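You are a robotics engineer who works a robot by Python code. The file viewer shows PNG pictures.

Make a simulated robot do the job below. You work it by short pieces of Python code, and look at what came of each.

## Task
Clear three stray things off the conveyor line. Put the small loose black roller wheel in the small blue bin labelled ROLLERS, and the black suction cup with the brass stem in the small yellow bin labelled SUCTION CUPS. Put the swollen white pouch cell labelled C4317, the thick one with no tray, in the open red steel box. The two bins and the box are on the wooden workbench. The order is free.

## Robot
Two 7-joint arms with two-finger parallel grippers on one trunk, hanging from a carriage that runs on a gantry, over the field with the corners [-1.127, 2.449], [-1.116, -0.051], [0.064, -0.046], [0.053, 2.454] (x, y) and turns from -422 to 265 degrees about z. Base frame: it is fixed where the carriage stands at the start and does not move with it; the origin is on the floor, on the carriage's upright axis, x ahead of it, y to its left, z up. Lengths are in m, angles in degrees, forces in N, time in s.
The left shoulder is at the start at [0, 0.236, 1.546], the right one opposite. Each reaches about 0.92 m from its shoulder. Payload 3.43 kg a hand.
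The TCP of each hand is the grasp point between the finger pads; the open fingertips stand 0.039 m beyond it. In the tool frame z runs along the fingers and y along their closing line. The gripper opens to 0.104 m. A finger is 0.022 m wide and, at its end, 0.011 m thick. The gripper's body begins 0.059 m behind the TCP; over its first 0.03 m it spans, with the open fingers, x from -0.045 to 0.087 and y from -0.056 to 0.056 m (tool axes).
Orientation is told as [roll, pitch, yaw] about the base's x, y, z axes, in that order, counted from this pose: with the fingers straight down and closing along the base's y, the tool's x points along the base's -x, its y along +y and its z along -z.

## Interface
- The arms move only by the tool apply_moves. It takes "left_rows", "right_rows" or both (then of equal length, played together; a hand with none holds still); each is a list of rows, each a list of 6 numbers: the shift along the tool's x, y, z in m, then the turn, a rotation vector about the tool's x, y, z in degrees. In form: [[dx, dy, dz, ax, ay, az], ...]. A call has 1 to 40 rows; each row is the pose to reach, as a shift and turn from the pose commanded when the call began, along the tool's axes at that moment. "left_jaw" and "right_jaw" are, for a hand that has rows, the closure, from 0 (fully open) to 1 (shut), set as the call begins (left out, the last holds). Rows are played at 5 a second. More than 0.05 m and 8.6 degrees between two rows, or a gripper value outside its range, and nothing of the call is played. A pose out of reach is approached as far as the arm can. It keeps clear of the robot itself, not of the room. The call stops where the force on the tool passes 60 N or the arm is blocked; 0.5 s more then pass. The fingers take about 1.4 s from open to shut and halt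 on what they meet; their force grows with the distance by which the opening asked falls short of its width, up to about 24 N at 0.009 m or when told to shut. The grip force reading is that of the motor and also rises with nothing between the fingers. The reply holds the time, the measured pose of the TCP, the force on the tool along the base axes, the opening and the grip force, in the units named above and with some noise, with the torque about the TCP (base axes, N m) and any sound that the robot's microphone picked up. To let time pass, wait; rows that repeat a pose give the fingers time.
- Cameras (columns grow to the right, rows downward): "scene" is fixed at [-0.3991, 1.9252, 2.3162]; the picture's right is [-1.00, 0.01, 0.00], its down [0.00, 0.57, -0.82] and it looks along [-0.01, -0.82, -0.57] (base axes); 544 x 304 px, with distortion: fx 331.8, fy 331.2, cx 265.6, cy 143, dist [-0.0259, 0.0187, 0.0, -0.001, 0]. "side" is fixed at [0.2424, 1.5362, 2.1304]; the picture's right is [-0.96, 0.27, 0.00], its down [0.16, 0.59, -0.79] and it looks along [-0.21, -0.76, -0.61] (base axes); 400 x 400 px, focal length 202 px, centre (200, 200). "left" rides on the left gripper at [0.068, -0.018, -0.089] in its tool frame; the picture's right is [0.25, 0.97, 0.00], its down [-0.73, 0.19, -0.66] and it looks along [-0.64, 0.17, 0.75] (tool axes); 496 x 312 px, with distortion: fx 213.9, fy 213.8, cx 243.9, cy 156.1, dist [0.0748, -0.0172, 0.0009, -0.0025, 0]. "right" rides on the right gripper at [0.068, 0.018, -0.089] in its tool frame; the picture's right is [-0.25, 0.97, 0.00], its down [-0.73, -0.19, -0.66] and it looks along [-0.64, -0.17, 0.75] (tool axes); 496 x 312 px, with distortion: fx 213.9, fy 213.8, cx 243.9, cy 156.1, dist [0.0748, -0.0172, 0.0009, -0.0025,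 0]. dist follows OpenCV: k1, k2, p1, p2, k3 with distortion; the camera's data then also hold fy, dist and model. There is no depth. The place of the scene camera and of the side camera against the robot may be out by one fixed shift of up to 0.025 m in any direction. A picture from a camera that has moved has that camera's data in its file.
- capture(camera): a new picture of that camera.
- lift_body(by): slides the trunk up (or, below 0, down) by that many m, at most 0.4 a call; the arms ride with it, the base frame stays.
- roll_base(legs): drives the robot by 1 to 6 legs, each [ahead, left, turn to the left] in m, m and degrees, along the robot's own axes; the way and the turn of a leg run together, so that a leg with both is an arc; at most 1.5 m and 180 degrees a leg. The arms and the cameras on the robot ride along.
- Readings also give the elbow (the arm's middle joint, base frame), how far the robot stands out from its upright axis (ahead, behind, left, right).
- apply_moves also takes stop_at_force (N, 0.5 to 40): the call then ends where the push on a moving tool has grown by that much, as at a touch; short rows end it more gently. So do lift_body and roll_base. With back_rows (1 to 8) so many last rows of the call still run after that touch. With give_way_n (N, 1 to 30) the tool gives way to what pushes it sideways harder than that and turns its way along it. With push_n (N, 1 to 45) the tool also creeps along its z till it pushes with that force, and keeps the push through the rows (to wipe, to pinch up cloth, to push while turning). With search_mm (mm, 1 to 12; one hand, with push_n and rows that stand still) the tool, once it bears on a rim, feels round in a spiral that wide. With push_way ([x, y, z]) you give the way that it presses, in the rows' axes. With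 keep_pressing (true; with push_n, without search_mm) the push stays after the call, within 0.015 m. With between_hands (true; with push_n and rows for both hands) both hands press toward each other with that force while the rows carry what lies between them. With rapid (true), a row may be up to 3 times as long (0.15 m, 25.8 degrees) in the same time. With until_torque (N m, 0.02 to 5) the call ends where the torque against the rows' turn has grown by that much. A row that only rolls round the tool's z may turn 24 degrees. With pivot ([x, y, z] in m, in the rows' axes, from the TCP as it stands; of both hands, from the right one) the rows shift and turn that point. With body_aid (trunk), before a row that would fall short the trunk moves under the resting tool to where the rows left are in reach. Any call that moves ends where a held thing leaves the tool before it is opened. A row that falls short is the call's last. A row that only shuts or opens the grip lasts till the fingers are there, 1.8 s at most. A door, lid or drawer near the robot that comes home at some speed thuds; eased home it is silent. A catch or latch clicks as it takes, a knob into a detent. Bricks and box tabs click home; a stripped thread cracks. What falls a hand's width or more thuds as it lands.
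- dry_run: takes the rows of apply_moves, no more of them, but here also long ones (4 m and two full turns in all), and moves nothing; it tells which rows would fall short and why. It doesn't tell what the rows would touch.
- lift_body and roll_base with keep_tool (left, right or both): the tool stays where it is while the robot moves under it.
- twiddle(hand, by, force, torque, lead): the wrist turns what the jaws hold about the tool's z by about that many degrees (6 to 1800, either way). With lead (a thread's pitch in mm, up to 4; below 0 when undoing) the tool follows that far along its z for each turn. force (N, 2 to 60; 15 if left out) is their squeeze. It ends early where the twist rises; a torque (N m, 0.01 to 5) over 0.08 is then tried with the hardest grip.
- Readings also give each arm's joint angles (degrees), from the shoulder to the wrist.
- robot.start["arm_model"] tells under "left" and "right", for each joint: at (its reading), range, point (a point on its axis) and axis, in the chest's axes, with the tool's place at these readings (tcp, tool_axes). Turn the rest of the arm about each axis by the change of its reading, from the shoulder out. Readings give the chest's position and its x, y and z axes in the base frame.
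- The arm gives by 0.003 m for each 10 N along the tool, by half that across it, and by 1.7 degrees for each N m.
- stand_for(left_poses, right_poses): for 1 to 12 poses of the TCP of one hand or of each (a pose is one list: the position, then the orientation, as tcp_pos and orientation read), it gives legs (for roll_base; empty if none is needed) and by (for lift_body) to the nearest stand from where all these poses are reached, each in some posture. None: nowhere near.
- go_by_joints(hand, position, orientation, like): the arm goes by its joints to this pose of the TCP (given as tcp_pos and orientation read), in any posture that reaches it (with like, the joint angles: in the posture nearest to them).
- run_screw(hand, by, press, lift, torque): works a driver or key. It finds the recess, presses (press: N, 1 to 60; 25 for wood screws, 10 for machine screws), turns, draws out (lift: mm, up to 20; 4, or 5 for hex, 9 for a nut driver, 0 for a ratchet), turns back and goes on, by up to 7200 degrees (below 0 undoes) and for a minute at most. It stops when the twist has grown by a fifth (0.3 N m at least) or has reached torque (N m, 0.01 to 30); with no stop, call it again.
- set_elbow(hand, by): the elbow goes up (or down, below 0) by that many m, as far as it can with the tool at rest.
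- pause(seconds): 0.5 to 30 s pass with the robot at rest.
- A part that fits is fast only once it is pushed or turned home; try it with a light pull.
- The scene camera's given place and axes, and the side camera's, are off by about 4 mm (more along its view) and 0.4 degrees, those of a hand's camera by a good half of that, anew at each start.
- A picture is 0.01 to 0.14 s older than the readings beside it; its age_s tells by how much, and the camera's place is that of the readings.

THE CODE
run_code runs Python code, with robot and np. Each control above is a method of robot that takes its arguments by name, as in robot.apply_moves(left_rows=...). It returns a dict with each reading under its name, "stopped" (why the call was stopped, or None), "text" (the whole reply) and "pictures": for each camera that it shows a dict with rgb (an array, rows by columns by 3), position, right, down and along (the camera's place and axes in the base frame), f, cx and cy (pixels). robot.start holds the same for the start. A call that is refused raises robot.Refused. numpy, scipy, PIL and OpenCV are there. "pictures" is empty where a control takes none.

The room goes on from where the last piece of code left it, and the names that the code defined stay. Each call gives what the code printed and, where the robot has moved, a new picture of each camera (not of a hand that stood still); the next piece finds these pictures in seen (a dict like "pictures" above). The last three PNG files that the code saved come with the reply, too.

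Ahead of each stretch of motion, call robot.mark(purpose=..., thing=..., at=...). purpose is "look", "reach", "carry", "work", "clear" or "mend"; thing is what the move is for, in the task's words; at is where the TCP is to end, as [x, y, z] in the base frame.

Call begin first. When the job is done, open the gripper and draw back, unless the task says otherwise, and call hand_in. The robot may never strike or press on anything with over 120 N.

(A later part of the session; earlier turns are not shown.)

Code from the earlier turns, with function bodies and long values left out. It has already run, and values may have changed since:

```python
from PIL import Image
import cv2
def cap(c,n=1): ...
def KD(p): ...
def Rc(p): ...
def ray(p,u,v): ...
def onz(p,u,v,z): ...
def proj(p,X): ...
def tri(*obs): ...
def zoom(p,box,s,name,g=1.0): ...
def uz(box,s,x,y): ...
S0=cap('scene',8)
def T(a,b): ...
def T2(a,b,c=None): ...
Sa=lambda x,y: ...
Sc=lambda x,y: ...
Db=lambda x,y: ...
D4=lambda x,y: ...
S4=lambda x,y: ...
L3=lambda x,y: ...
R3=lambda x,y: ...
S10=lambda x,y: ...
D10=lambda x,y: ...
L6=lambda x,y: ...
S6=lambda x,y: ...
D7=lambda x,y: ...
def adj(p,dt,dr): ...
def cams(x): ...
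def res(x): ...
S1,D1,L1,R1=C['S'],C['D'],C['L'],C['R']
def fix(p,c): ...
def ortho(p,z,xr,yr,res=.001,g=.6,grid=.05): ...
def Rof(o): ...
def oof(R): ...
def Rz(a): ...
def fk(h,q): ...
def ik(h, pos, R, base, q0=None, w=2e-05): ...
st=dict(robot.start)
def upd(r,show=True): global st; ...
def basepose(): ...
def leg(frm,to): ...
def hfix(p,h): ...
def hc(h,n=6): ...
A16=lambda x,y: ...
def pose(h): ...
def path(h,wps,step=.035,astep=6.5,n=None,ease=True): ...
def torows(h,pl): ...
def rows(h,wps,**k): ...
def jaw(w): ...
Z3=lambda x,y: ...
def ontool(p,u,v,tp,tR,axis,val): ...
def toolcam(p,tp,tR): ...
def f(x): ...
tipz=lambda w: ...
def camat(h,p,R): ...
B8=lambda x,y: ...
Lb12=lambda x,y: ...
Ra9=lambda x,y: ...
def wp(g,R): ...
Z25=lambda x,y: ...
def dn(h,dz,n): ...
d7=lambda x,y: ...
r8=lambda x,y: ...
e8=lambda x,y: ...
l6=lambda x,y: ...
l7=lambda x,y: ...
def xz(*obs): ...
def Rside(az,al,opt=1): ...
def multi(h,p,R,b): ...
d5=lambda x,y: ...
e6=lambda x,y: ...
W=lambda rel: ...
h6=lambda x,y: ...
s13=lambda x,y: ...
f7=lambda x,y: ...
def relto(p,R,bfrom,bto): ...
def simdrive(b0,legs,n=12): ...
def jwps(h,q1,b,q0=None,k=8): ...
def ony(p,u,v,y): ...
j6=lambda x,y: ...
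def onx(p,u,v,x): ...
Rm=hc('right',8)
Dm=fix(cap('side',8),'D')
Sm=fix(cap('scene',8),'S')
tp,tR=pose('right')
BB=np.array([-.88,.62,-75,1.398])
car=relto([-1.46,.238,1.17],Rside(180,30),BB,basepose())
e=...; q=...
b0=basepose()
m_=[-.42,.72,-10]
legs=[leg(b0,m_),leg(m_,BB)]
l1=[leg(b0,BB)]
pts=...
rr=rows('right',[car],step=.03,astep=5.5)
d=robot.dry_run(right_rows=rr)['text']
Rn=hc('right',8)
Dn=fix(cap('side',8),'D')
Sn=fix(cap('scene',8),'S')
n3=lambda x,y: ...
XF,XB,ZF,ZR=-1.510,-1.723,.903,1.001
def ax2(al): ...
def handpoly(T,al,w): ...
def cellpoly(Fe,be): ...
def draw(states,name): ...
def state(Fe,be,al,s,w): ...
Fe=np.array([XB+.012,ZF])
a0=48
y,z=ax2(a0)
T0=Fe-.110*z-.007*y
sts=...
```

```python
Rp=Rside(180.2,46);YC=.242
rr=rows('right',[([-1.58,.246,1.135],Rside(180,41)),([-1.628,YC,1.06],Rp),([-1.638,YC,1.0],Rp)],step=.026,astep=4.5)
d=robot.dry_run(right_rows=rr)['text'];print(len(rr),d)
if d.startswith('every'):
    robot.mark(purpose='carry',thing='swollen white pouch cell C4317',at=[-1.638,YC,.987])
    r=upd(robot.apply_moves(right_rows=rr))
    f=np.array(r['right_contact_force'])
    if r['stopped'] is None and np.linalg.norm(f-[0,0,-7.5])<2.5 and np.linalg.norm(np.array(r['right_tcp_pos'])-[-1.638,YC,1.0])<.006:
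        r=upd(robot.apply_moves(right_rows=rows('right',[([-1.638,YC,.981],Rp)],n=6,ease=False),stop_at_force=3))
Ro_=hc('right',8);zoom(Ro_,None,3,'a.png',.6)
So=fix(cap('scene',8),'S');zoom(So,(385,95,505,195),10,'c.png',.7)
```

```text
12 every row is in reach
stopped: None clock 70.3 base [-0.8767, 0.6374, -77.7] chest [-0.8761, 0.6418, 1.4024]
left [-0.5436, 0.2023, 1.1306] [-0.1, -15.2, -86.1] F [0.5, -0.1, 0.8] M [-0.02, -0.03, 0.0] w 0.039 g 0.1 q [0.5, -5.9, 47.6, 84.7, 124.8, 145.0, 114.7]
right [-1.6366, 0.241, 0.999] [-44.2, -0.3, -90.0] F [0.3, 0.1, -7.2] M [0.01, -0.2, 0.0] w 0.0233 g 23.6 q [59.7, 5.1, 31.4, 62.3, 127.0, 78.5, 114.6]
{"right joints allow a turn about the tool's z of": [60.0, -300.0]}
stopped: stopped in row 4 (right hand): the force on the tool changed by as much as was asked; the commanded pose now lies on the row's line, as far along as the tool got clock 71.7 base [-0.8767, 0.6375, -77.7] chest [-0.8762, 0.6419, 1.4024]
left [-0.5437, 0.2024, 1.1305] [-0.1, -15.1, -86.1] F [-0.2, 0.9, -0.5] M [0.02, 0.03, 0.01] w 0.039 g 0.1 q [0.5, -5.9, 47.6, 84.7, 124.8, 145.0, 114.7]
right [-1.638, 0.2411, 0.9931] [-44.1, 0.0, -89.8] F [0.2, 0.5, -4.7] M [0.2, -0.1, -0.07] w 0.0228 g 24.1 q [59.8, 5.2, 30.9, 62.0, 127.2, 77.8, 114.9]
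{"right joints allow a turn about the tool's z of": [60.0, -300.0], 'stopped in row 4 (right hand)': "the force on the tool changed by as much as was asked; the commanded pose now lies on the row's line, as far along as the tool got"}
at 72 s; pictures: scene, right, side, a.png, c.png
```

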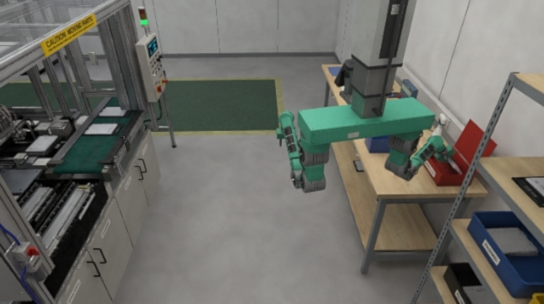

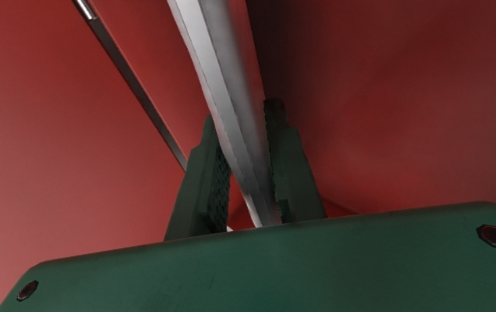

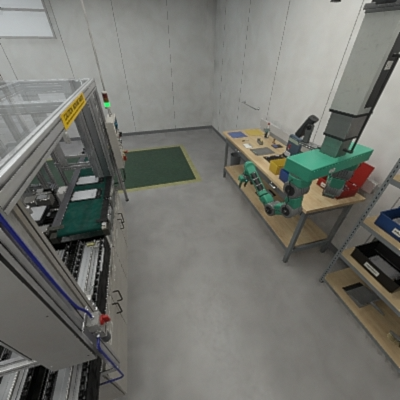

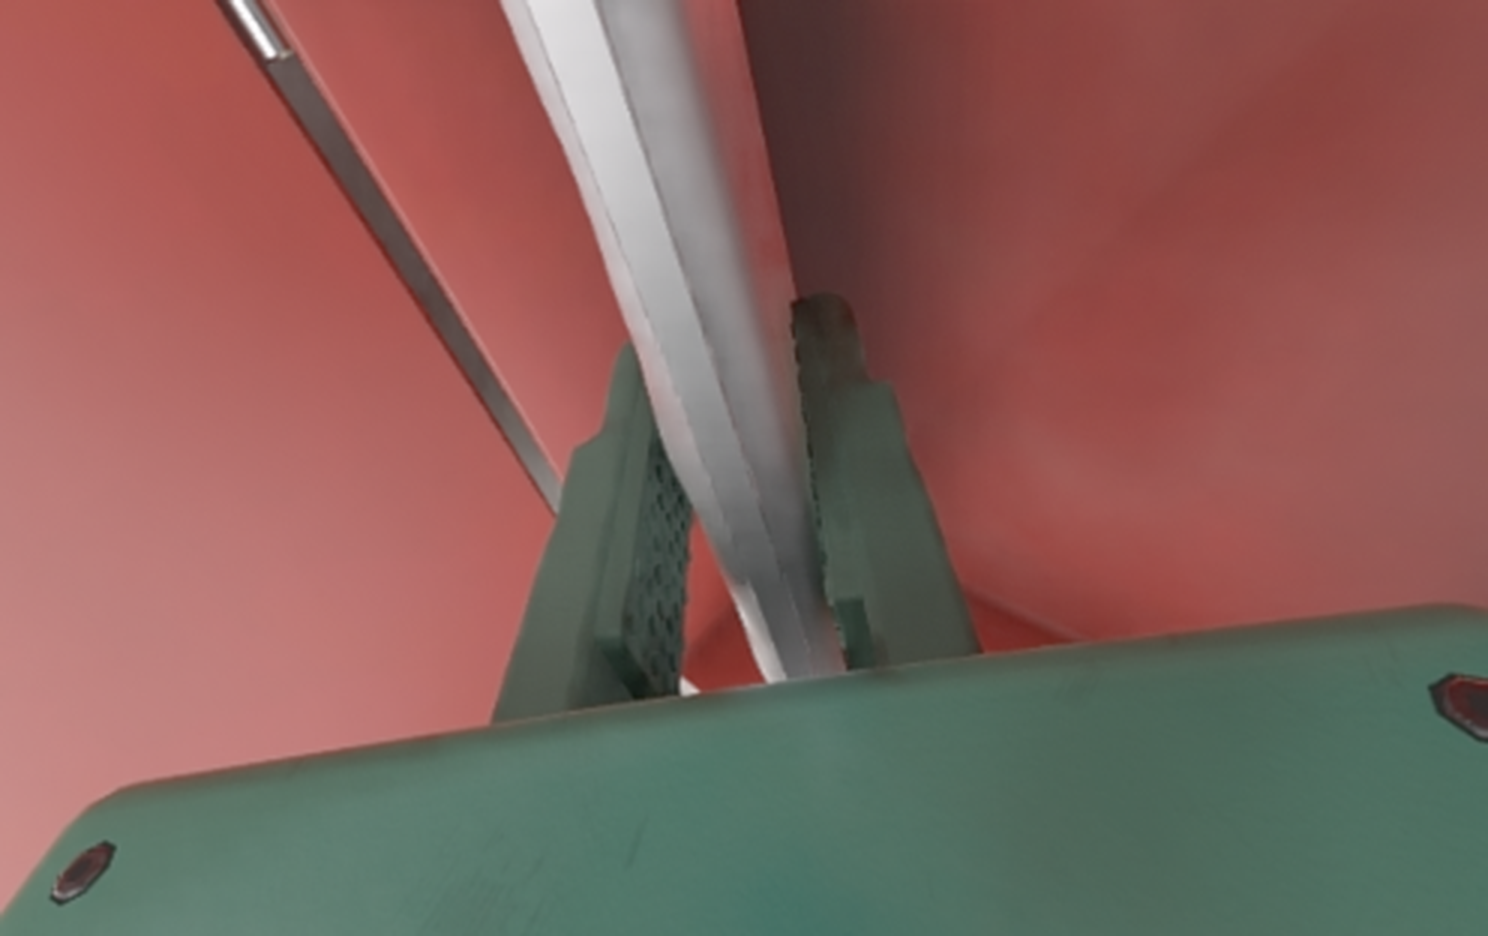

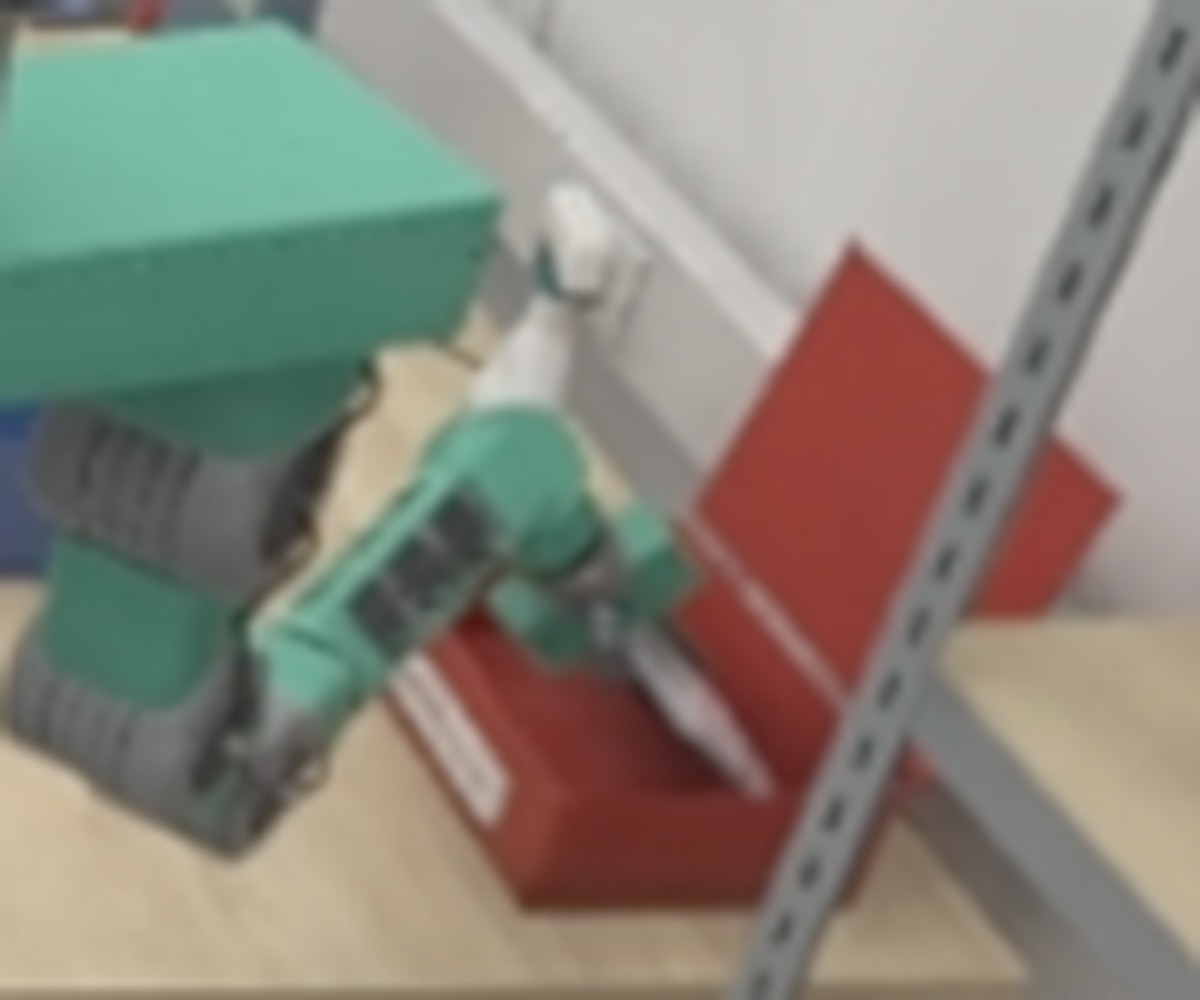

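```python
Fe=np.array([-1.711,.904])
def P3(k):
    T,al=state(Fe,*k,.104)[:2];return (np.array([T[0],YC-.001,T[1]]),Rside(180.2,al))
k1=P3((29,51,.054));print(k1[0])
pl=path('right',[k1],n=6)
ks=np.array([(29,51,.054),(24,57,.048),(19.5,63,.039),(15,68,.029),(11.5,71,.020),(8.5,73,.012),(6,74,.005),(4.2,75,0)])
for t in np.arange(.7,7.01,.7):
    pl.append(P3([np.interp(t,np.arange(8),ks[:,i]) for i in range(3)]))
pl.append((pl[-1][0]+[.003,0,.001],Rside(180.2,76)));pl.append((pl[-1][0]+[.003,0,.001],Rside(180.2,77)))
print([p.round(4).tolist() for p,R in pl[5:]])
rr=torows('right',pl);d=robot.dry_run(right_rows=rr)['text'];print(len(rr),d)
if d.startswith('every'):
    robot.mark(purpose='carry',thing='swollen white pouch cell C4317',at=pl[-1][0].tolist())
    r=upd(robot.apply_moves(right_rows=rr,right_jaw=0,stop_at_force=10));print(r['text'][-400:])
Rq=hc('right',8);zoom(Rq,None,3,'a.png',.6)
Sq=fix(cap('scene',8),'S');zoom(Sq,(385,95,505,195),10,'c.png',.7)
```

```text
[-1.6297  0.241   0.9978]
[[-1.6297, 0.241, 0.9978], [-1.6245, 0.241, 0.9894], [-1.6196, 0.241, 0.9825], [-1.6153, 0.241, 0.9771], [-1.6115, 0.241, 0.9728], [-1.6086, 0.241, 0.9702], [-1.6064, 0.241, 0.9685], [-1.6047, 0.241, 0.9674], [-1.6032, 0.241, 0.9669], [-1.6021, 0.241, 0.9665], [-1.6015, 0.241, 0.9661], [-1.5985, 0.241, 0.9671], [-1.5955, 0.241, 0.9681]]
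18 every row is in reach
stopped: None clock 76.8 base [-0.8767, 0.6374, -77.7] chest [-0.8765, 0.6416, 1.4024]
left [-0.5446, 0.2022, 1.1306] [-0.1, -15.2, -86.1] F [-0.1, 0.9, 0.0] M [0.01, -0.01, 0.03] w 0.039 g 0.1 q [0.5, -5.9, 47.6, 84.7, 124.8, 145.0, 114.7]
right [-1.5946, 0.2419, 0.9688] [-13.0, 0.0, -89.7] F [0.0, 0.4, -0.2] M [0.01, 0.0, -0.01] w 0.1041 g 0.0 q [63.8, 14.2, 33.4, 50.3, 138.5, 106.0, 94.3]
{"right joints allow a turn about the tool's z of": [80.0, -270.0]}
 [63.8, 14.2, 33.4, 50.3, 138.5, 106.0, 94.3]
right_elbow: [-1.2525, 0.4741, 1.1654]
right joints allow a turn about the tool's z of: [80.0, -270.0]
trunk travel left (down, up): [-0.415, 0.225]
robot x, y, heading: [-0.8767, 0.6374, -77.7]
stands out: [0.528, 0.095, 0.307, 0.859]
chest position: [-0.8765, 0.6416, 1.4024]
chest axes: [[0.2125, -0.9772, 0.0], [0.9772, 0.2125, 0.0], [0.0, 0.0, 1.0]]
at 77 s; pictures: scene, right, side, a.png, c.png
```

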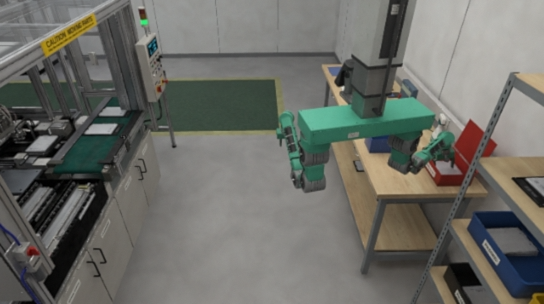

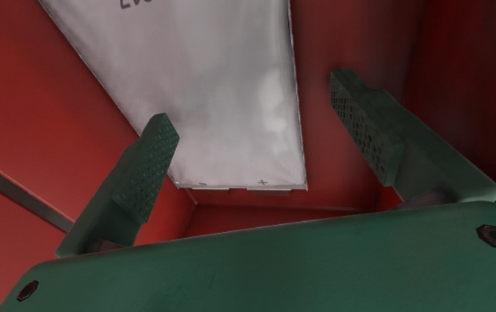

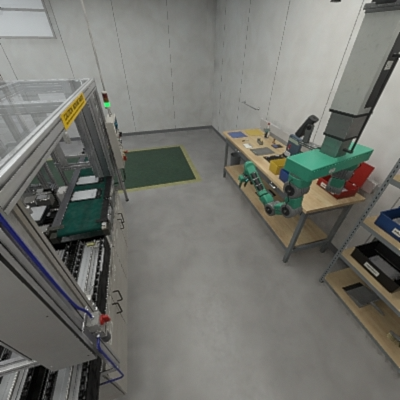

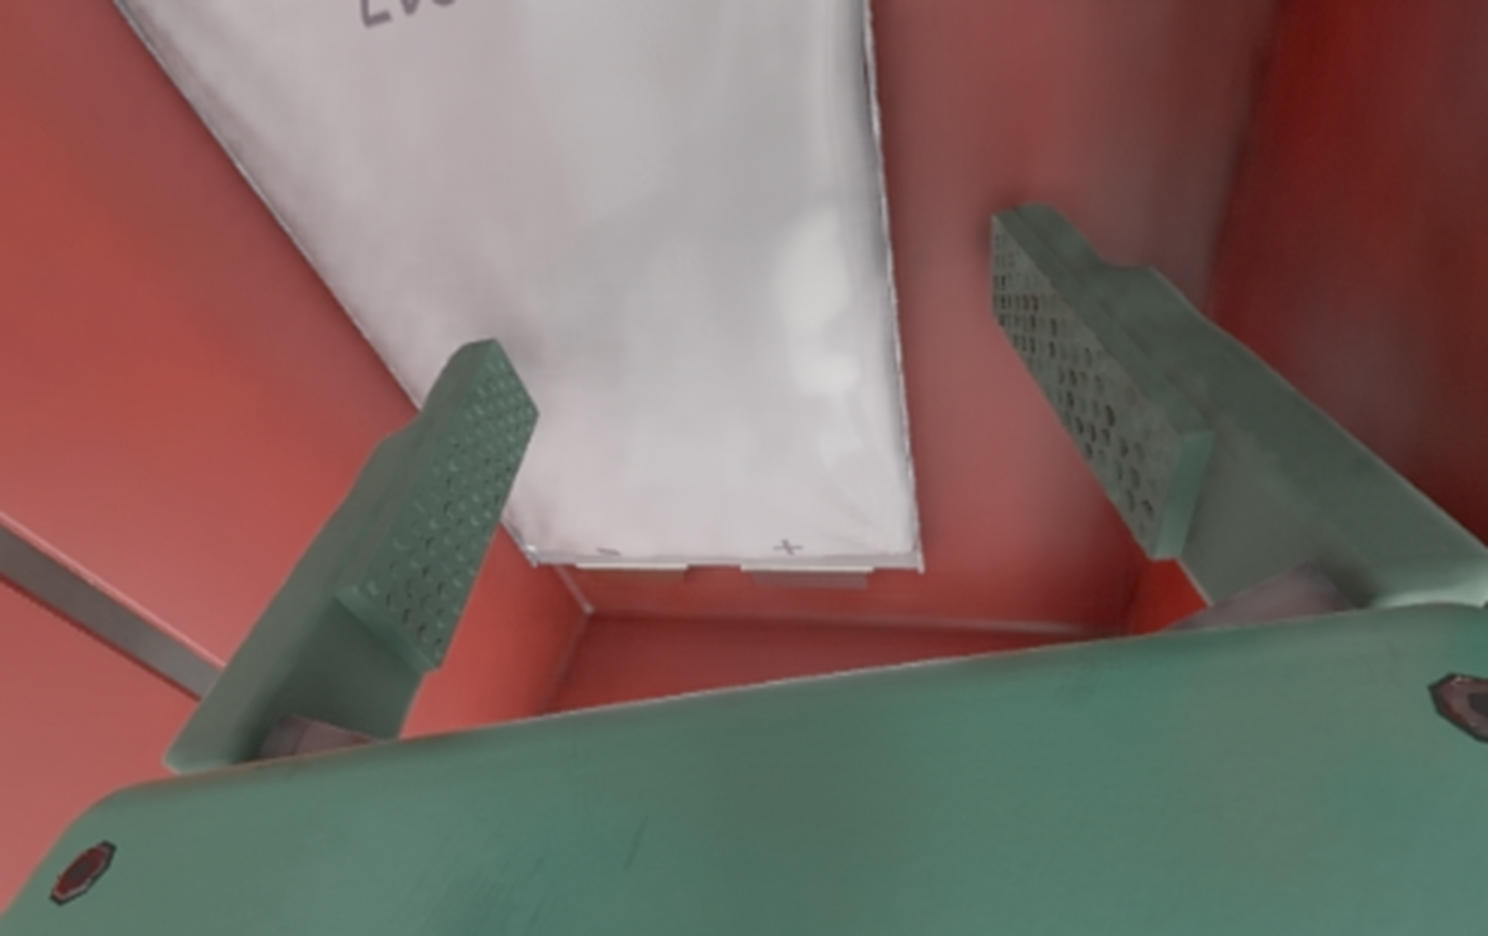

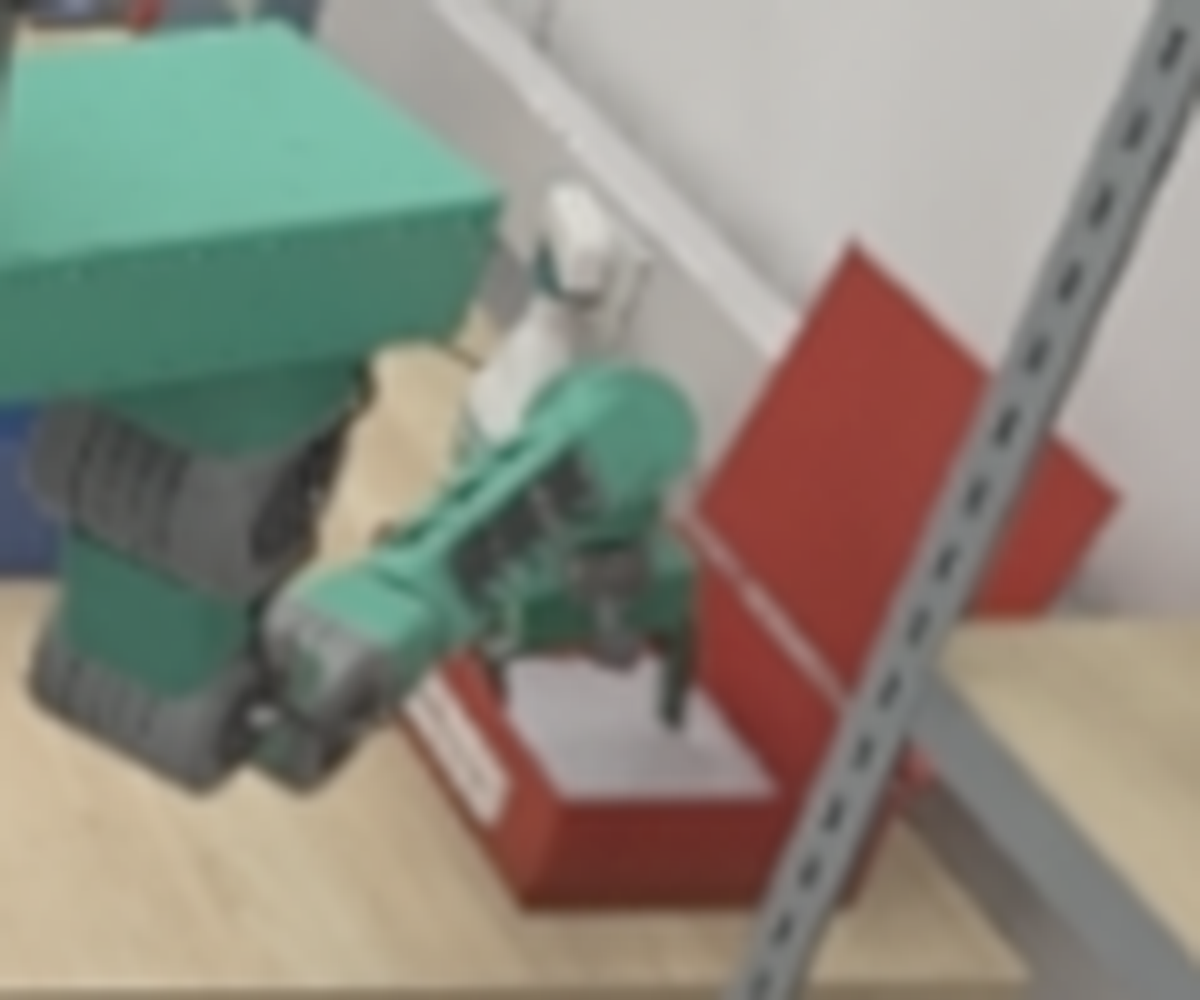

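```python
tp,tR=pose('right')
rr=rows('right',[(tp+[0,0,.06],tR),(tp+[.012,0,.125],Rside(180,73)),([-1.48,.26,1.17],Rside(180,62))],step=.036)
d=robot.dry_run(right_rows=rr)['text'];print(len(rr),d)
if d.startswith('every'):
    robot.mark(purpose='clear',thing='swollen white pouch cell C4317',at=[-1.48,.26,1.17])
    r=upd(robot.apply_moves(right_rows=rr))
Sz=cap('scene',8);Rz_=hc('right',6)
zoom(np.vstack([S0['rgb'],Sz['rgb']]),None,2.5,'a.png',.75);zoom(Rz_,None,2.5,'b.png',.7)
zoom(np.clip(np.abs(Sz['rgb']-S0['rgb'])*4,0,255),None,2.5,'c.png')
```

```text
9 every row is in reach
stopped: None clock 79.1 base [-0.8767, 0.6374, -77.7] chest [-0.8759, 0.642, 1.4015]
left [-0.5447, 0.2021, 1.1307] [-0.1, -15.2, -86.1] F [-0.4, -0.2, -0.1] M [0.03, 0.05, 0.0] w 0.039 g 0.0 q [0.5, -5.9, 47.6, 84.6, 124.8, 145.0, 114.7]
right [-1.4829, 0.2584, 1.171] [-27.6, -0.2, -89.7] F [1.1, -0.5, -0.8] M [-0.02, 0.0, 0.0] w 0.1041 g 0.1 q [51.9, -13.2, 61.9, 78.2, 107.0, 136.3, 78.7]
{"right joints allow a turn about the tool's z of": [100.0, -260.0]}
at 79 s; pictures: scene, right, side, a.png, b.png, c.png
```

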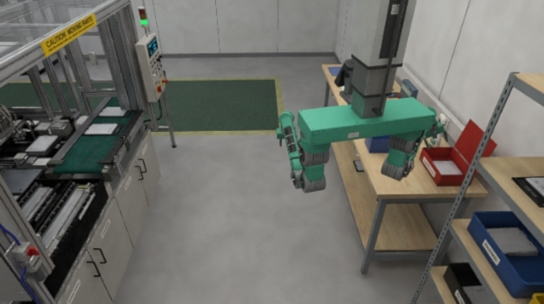

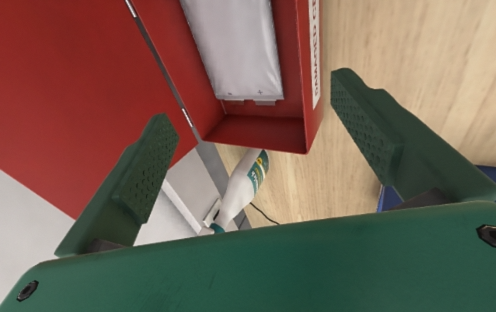

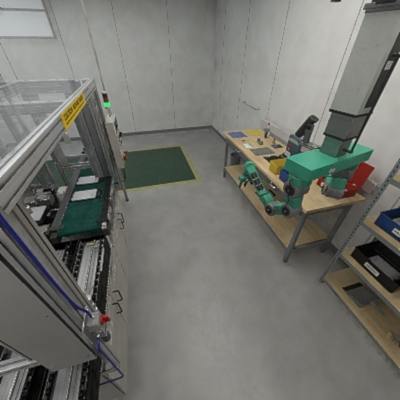

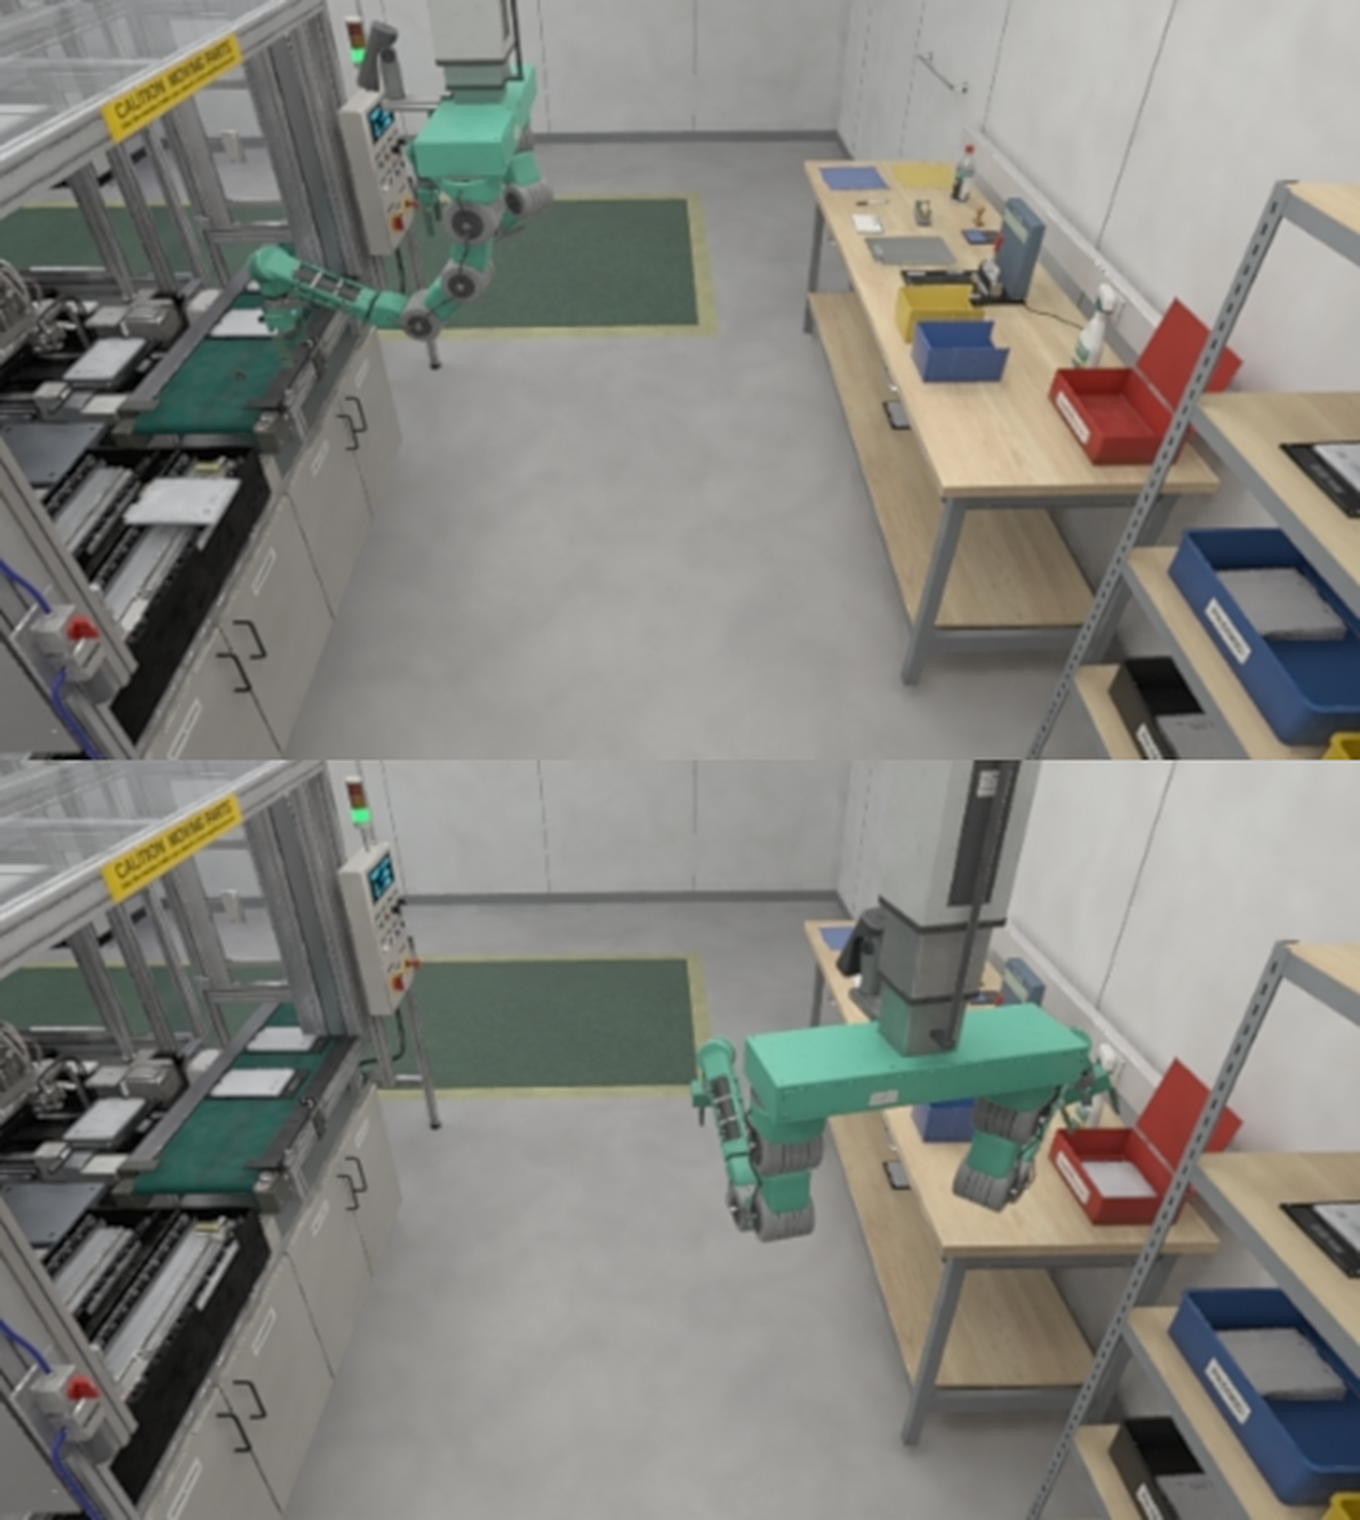

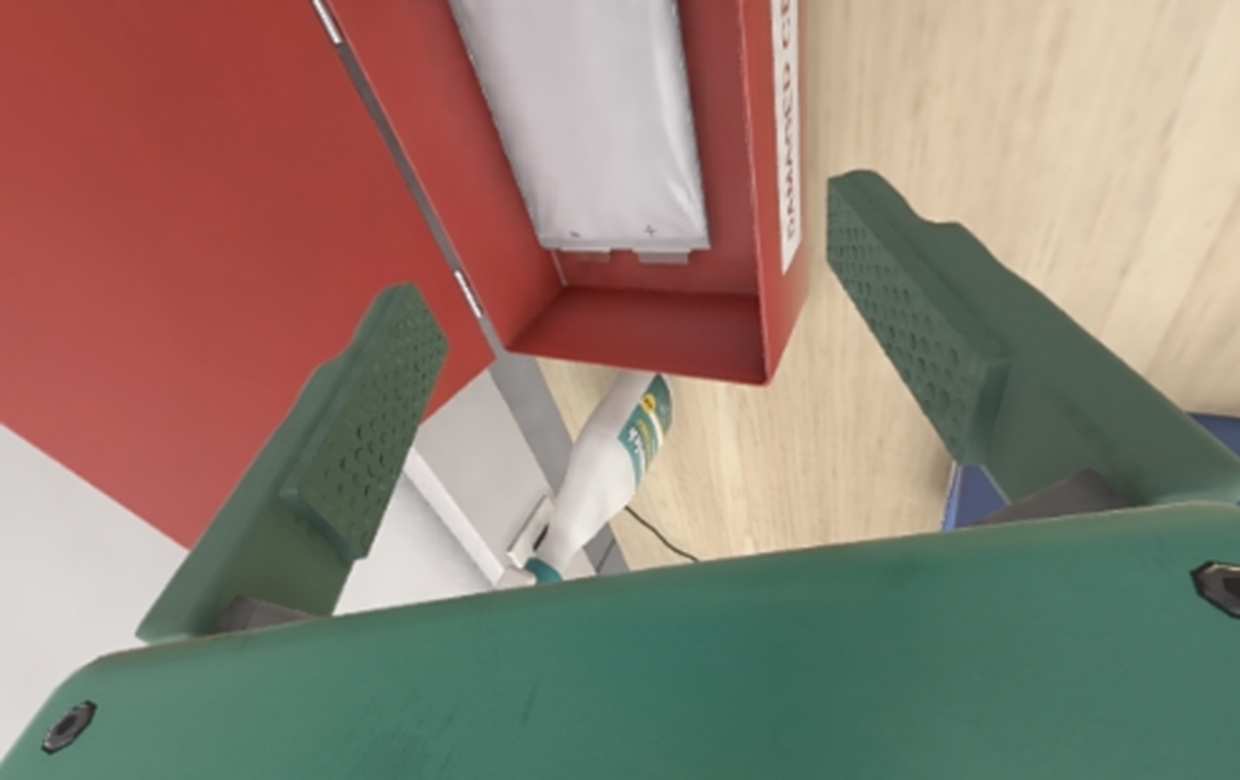

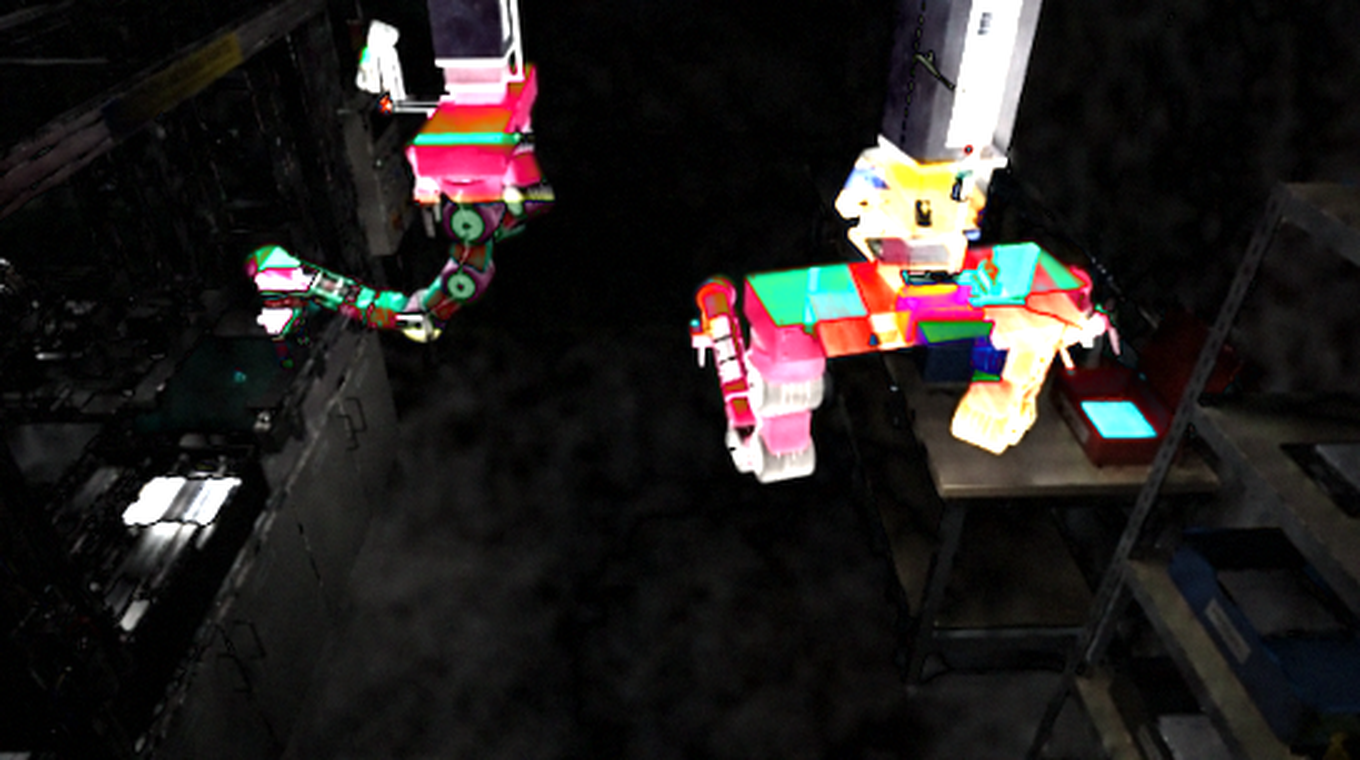

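Request:
hand_in()

```text
Handed in.
```

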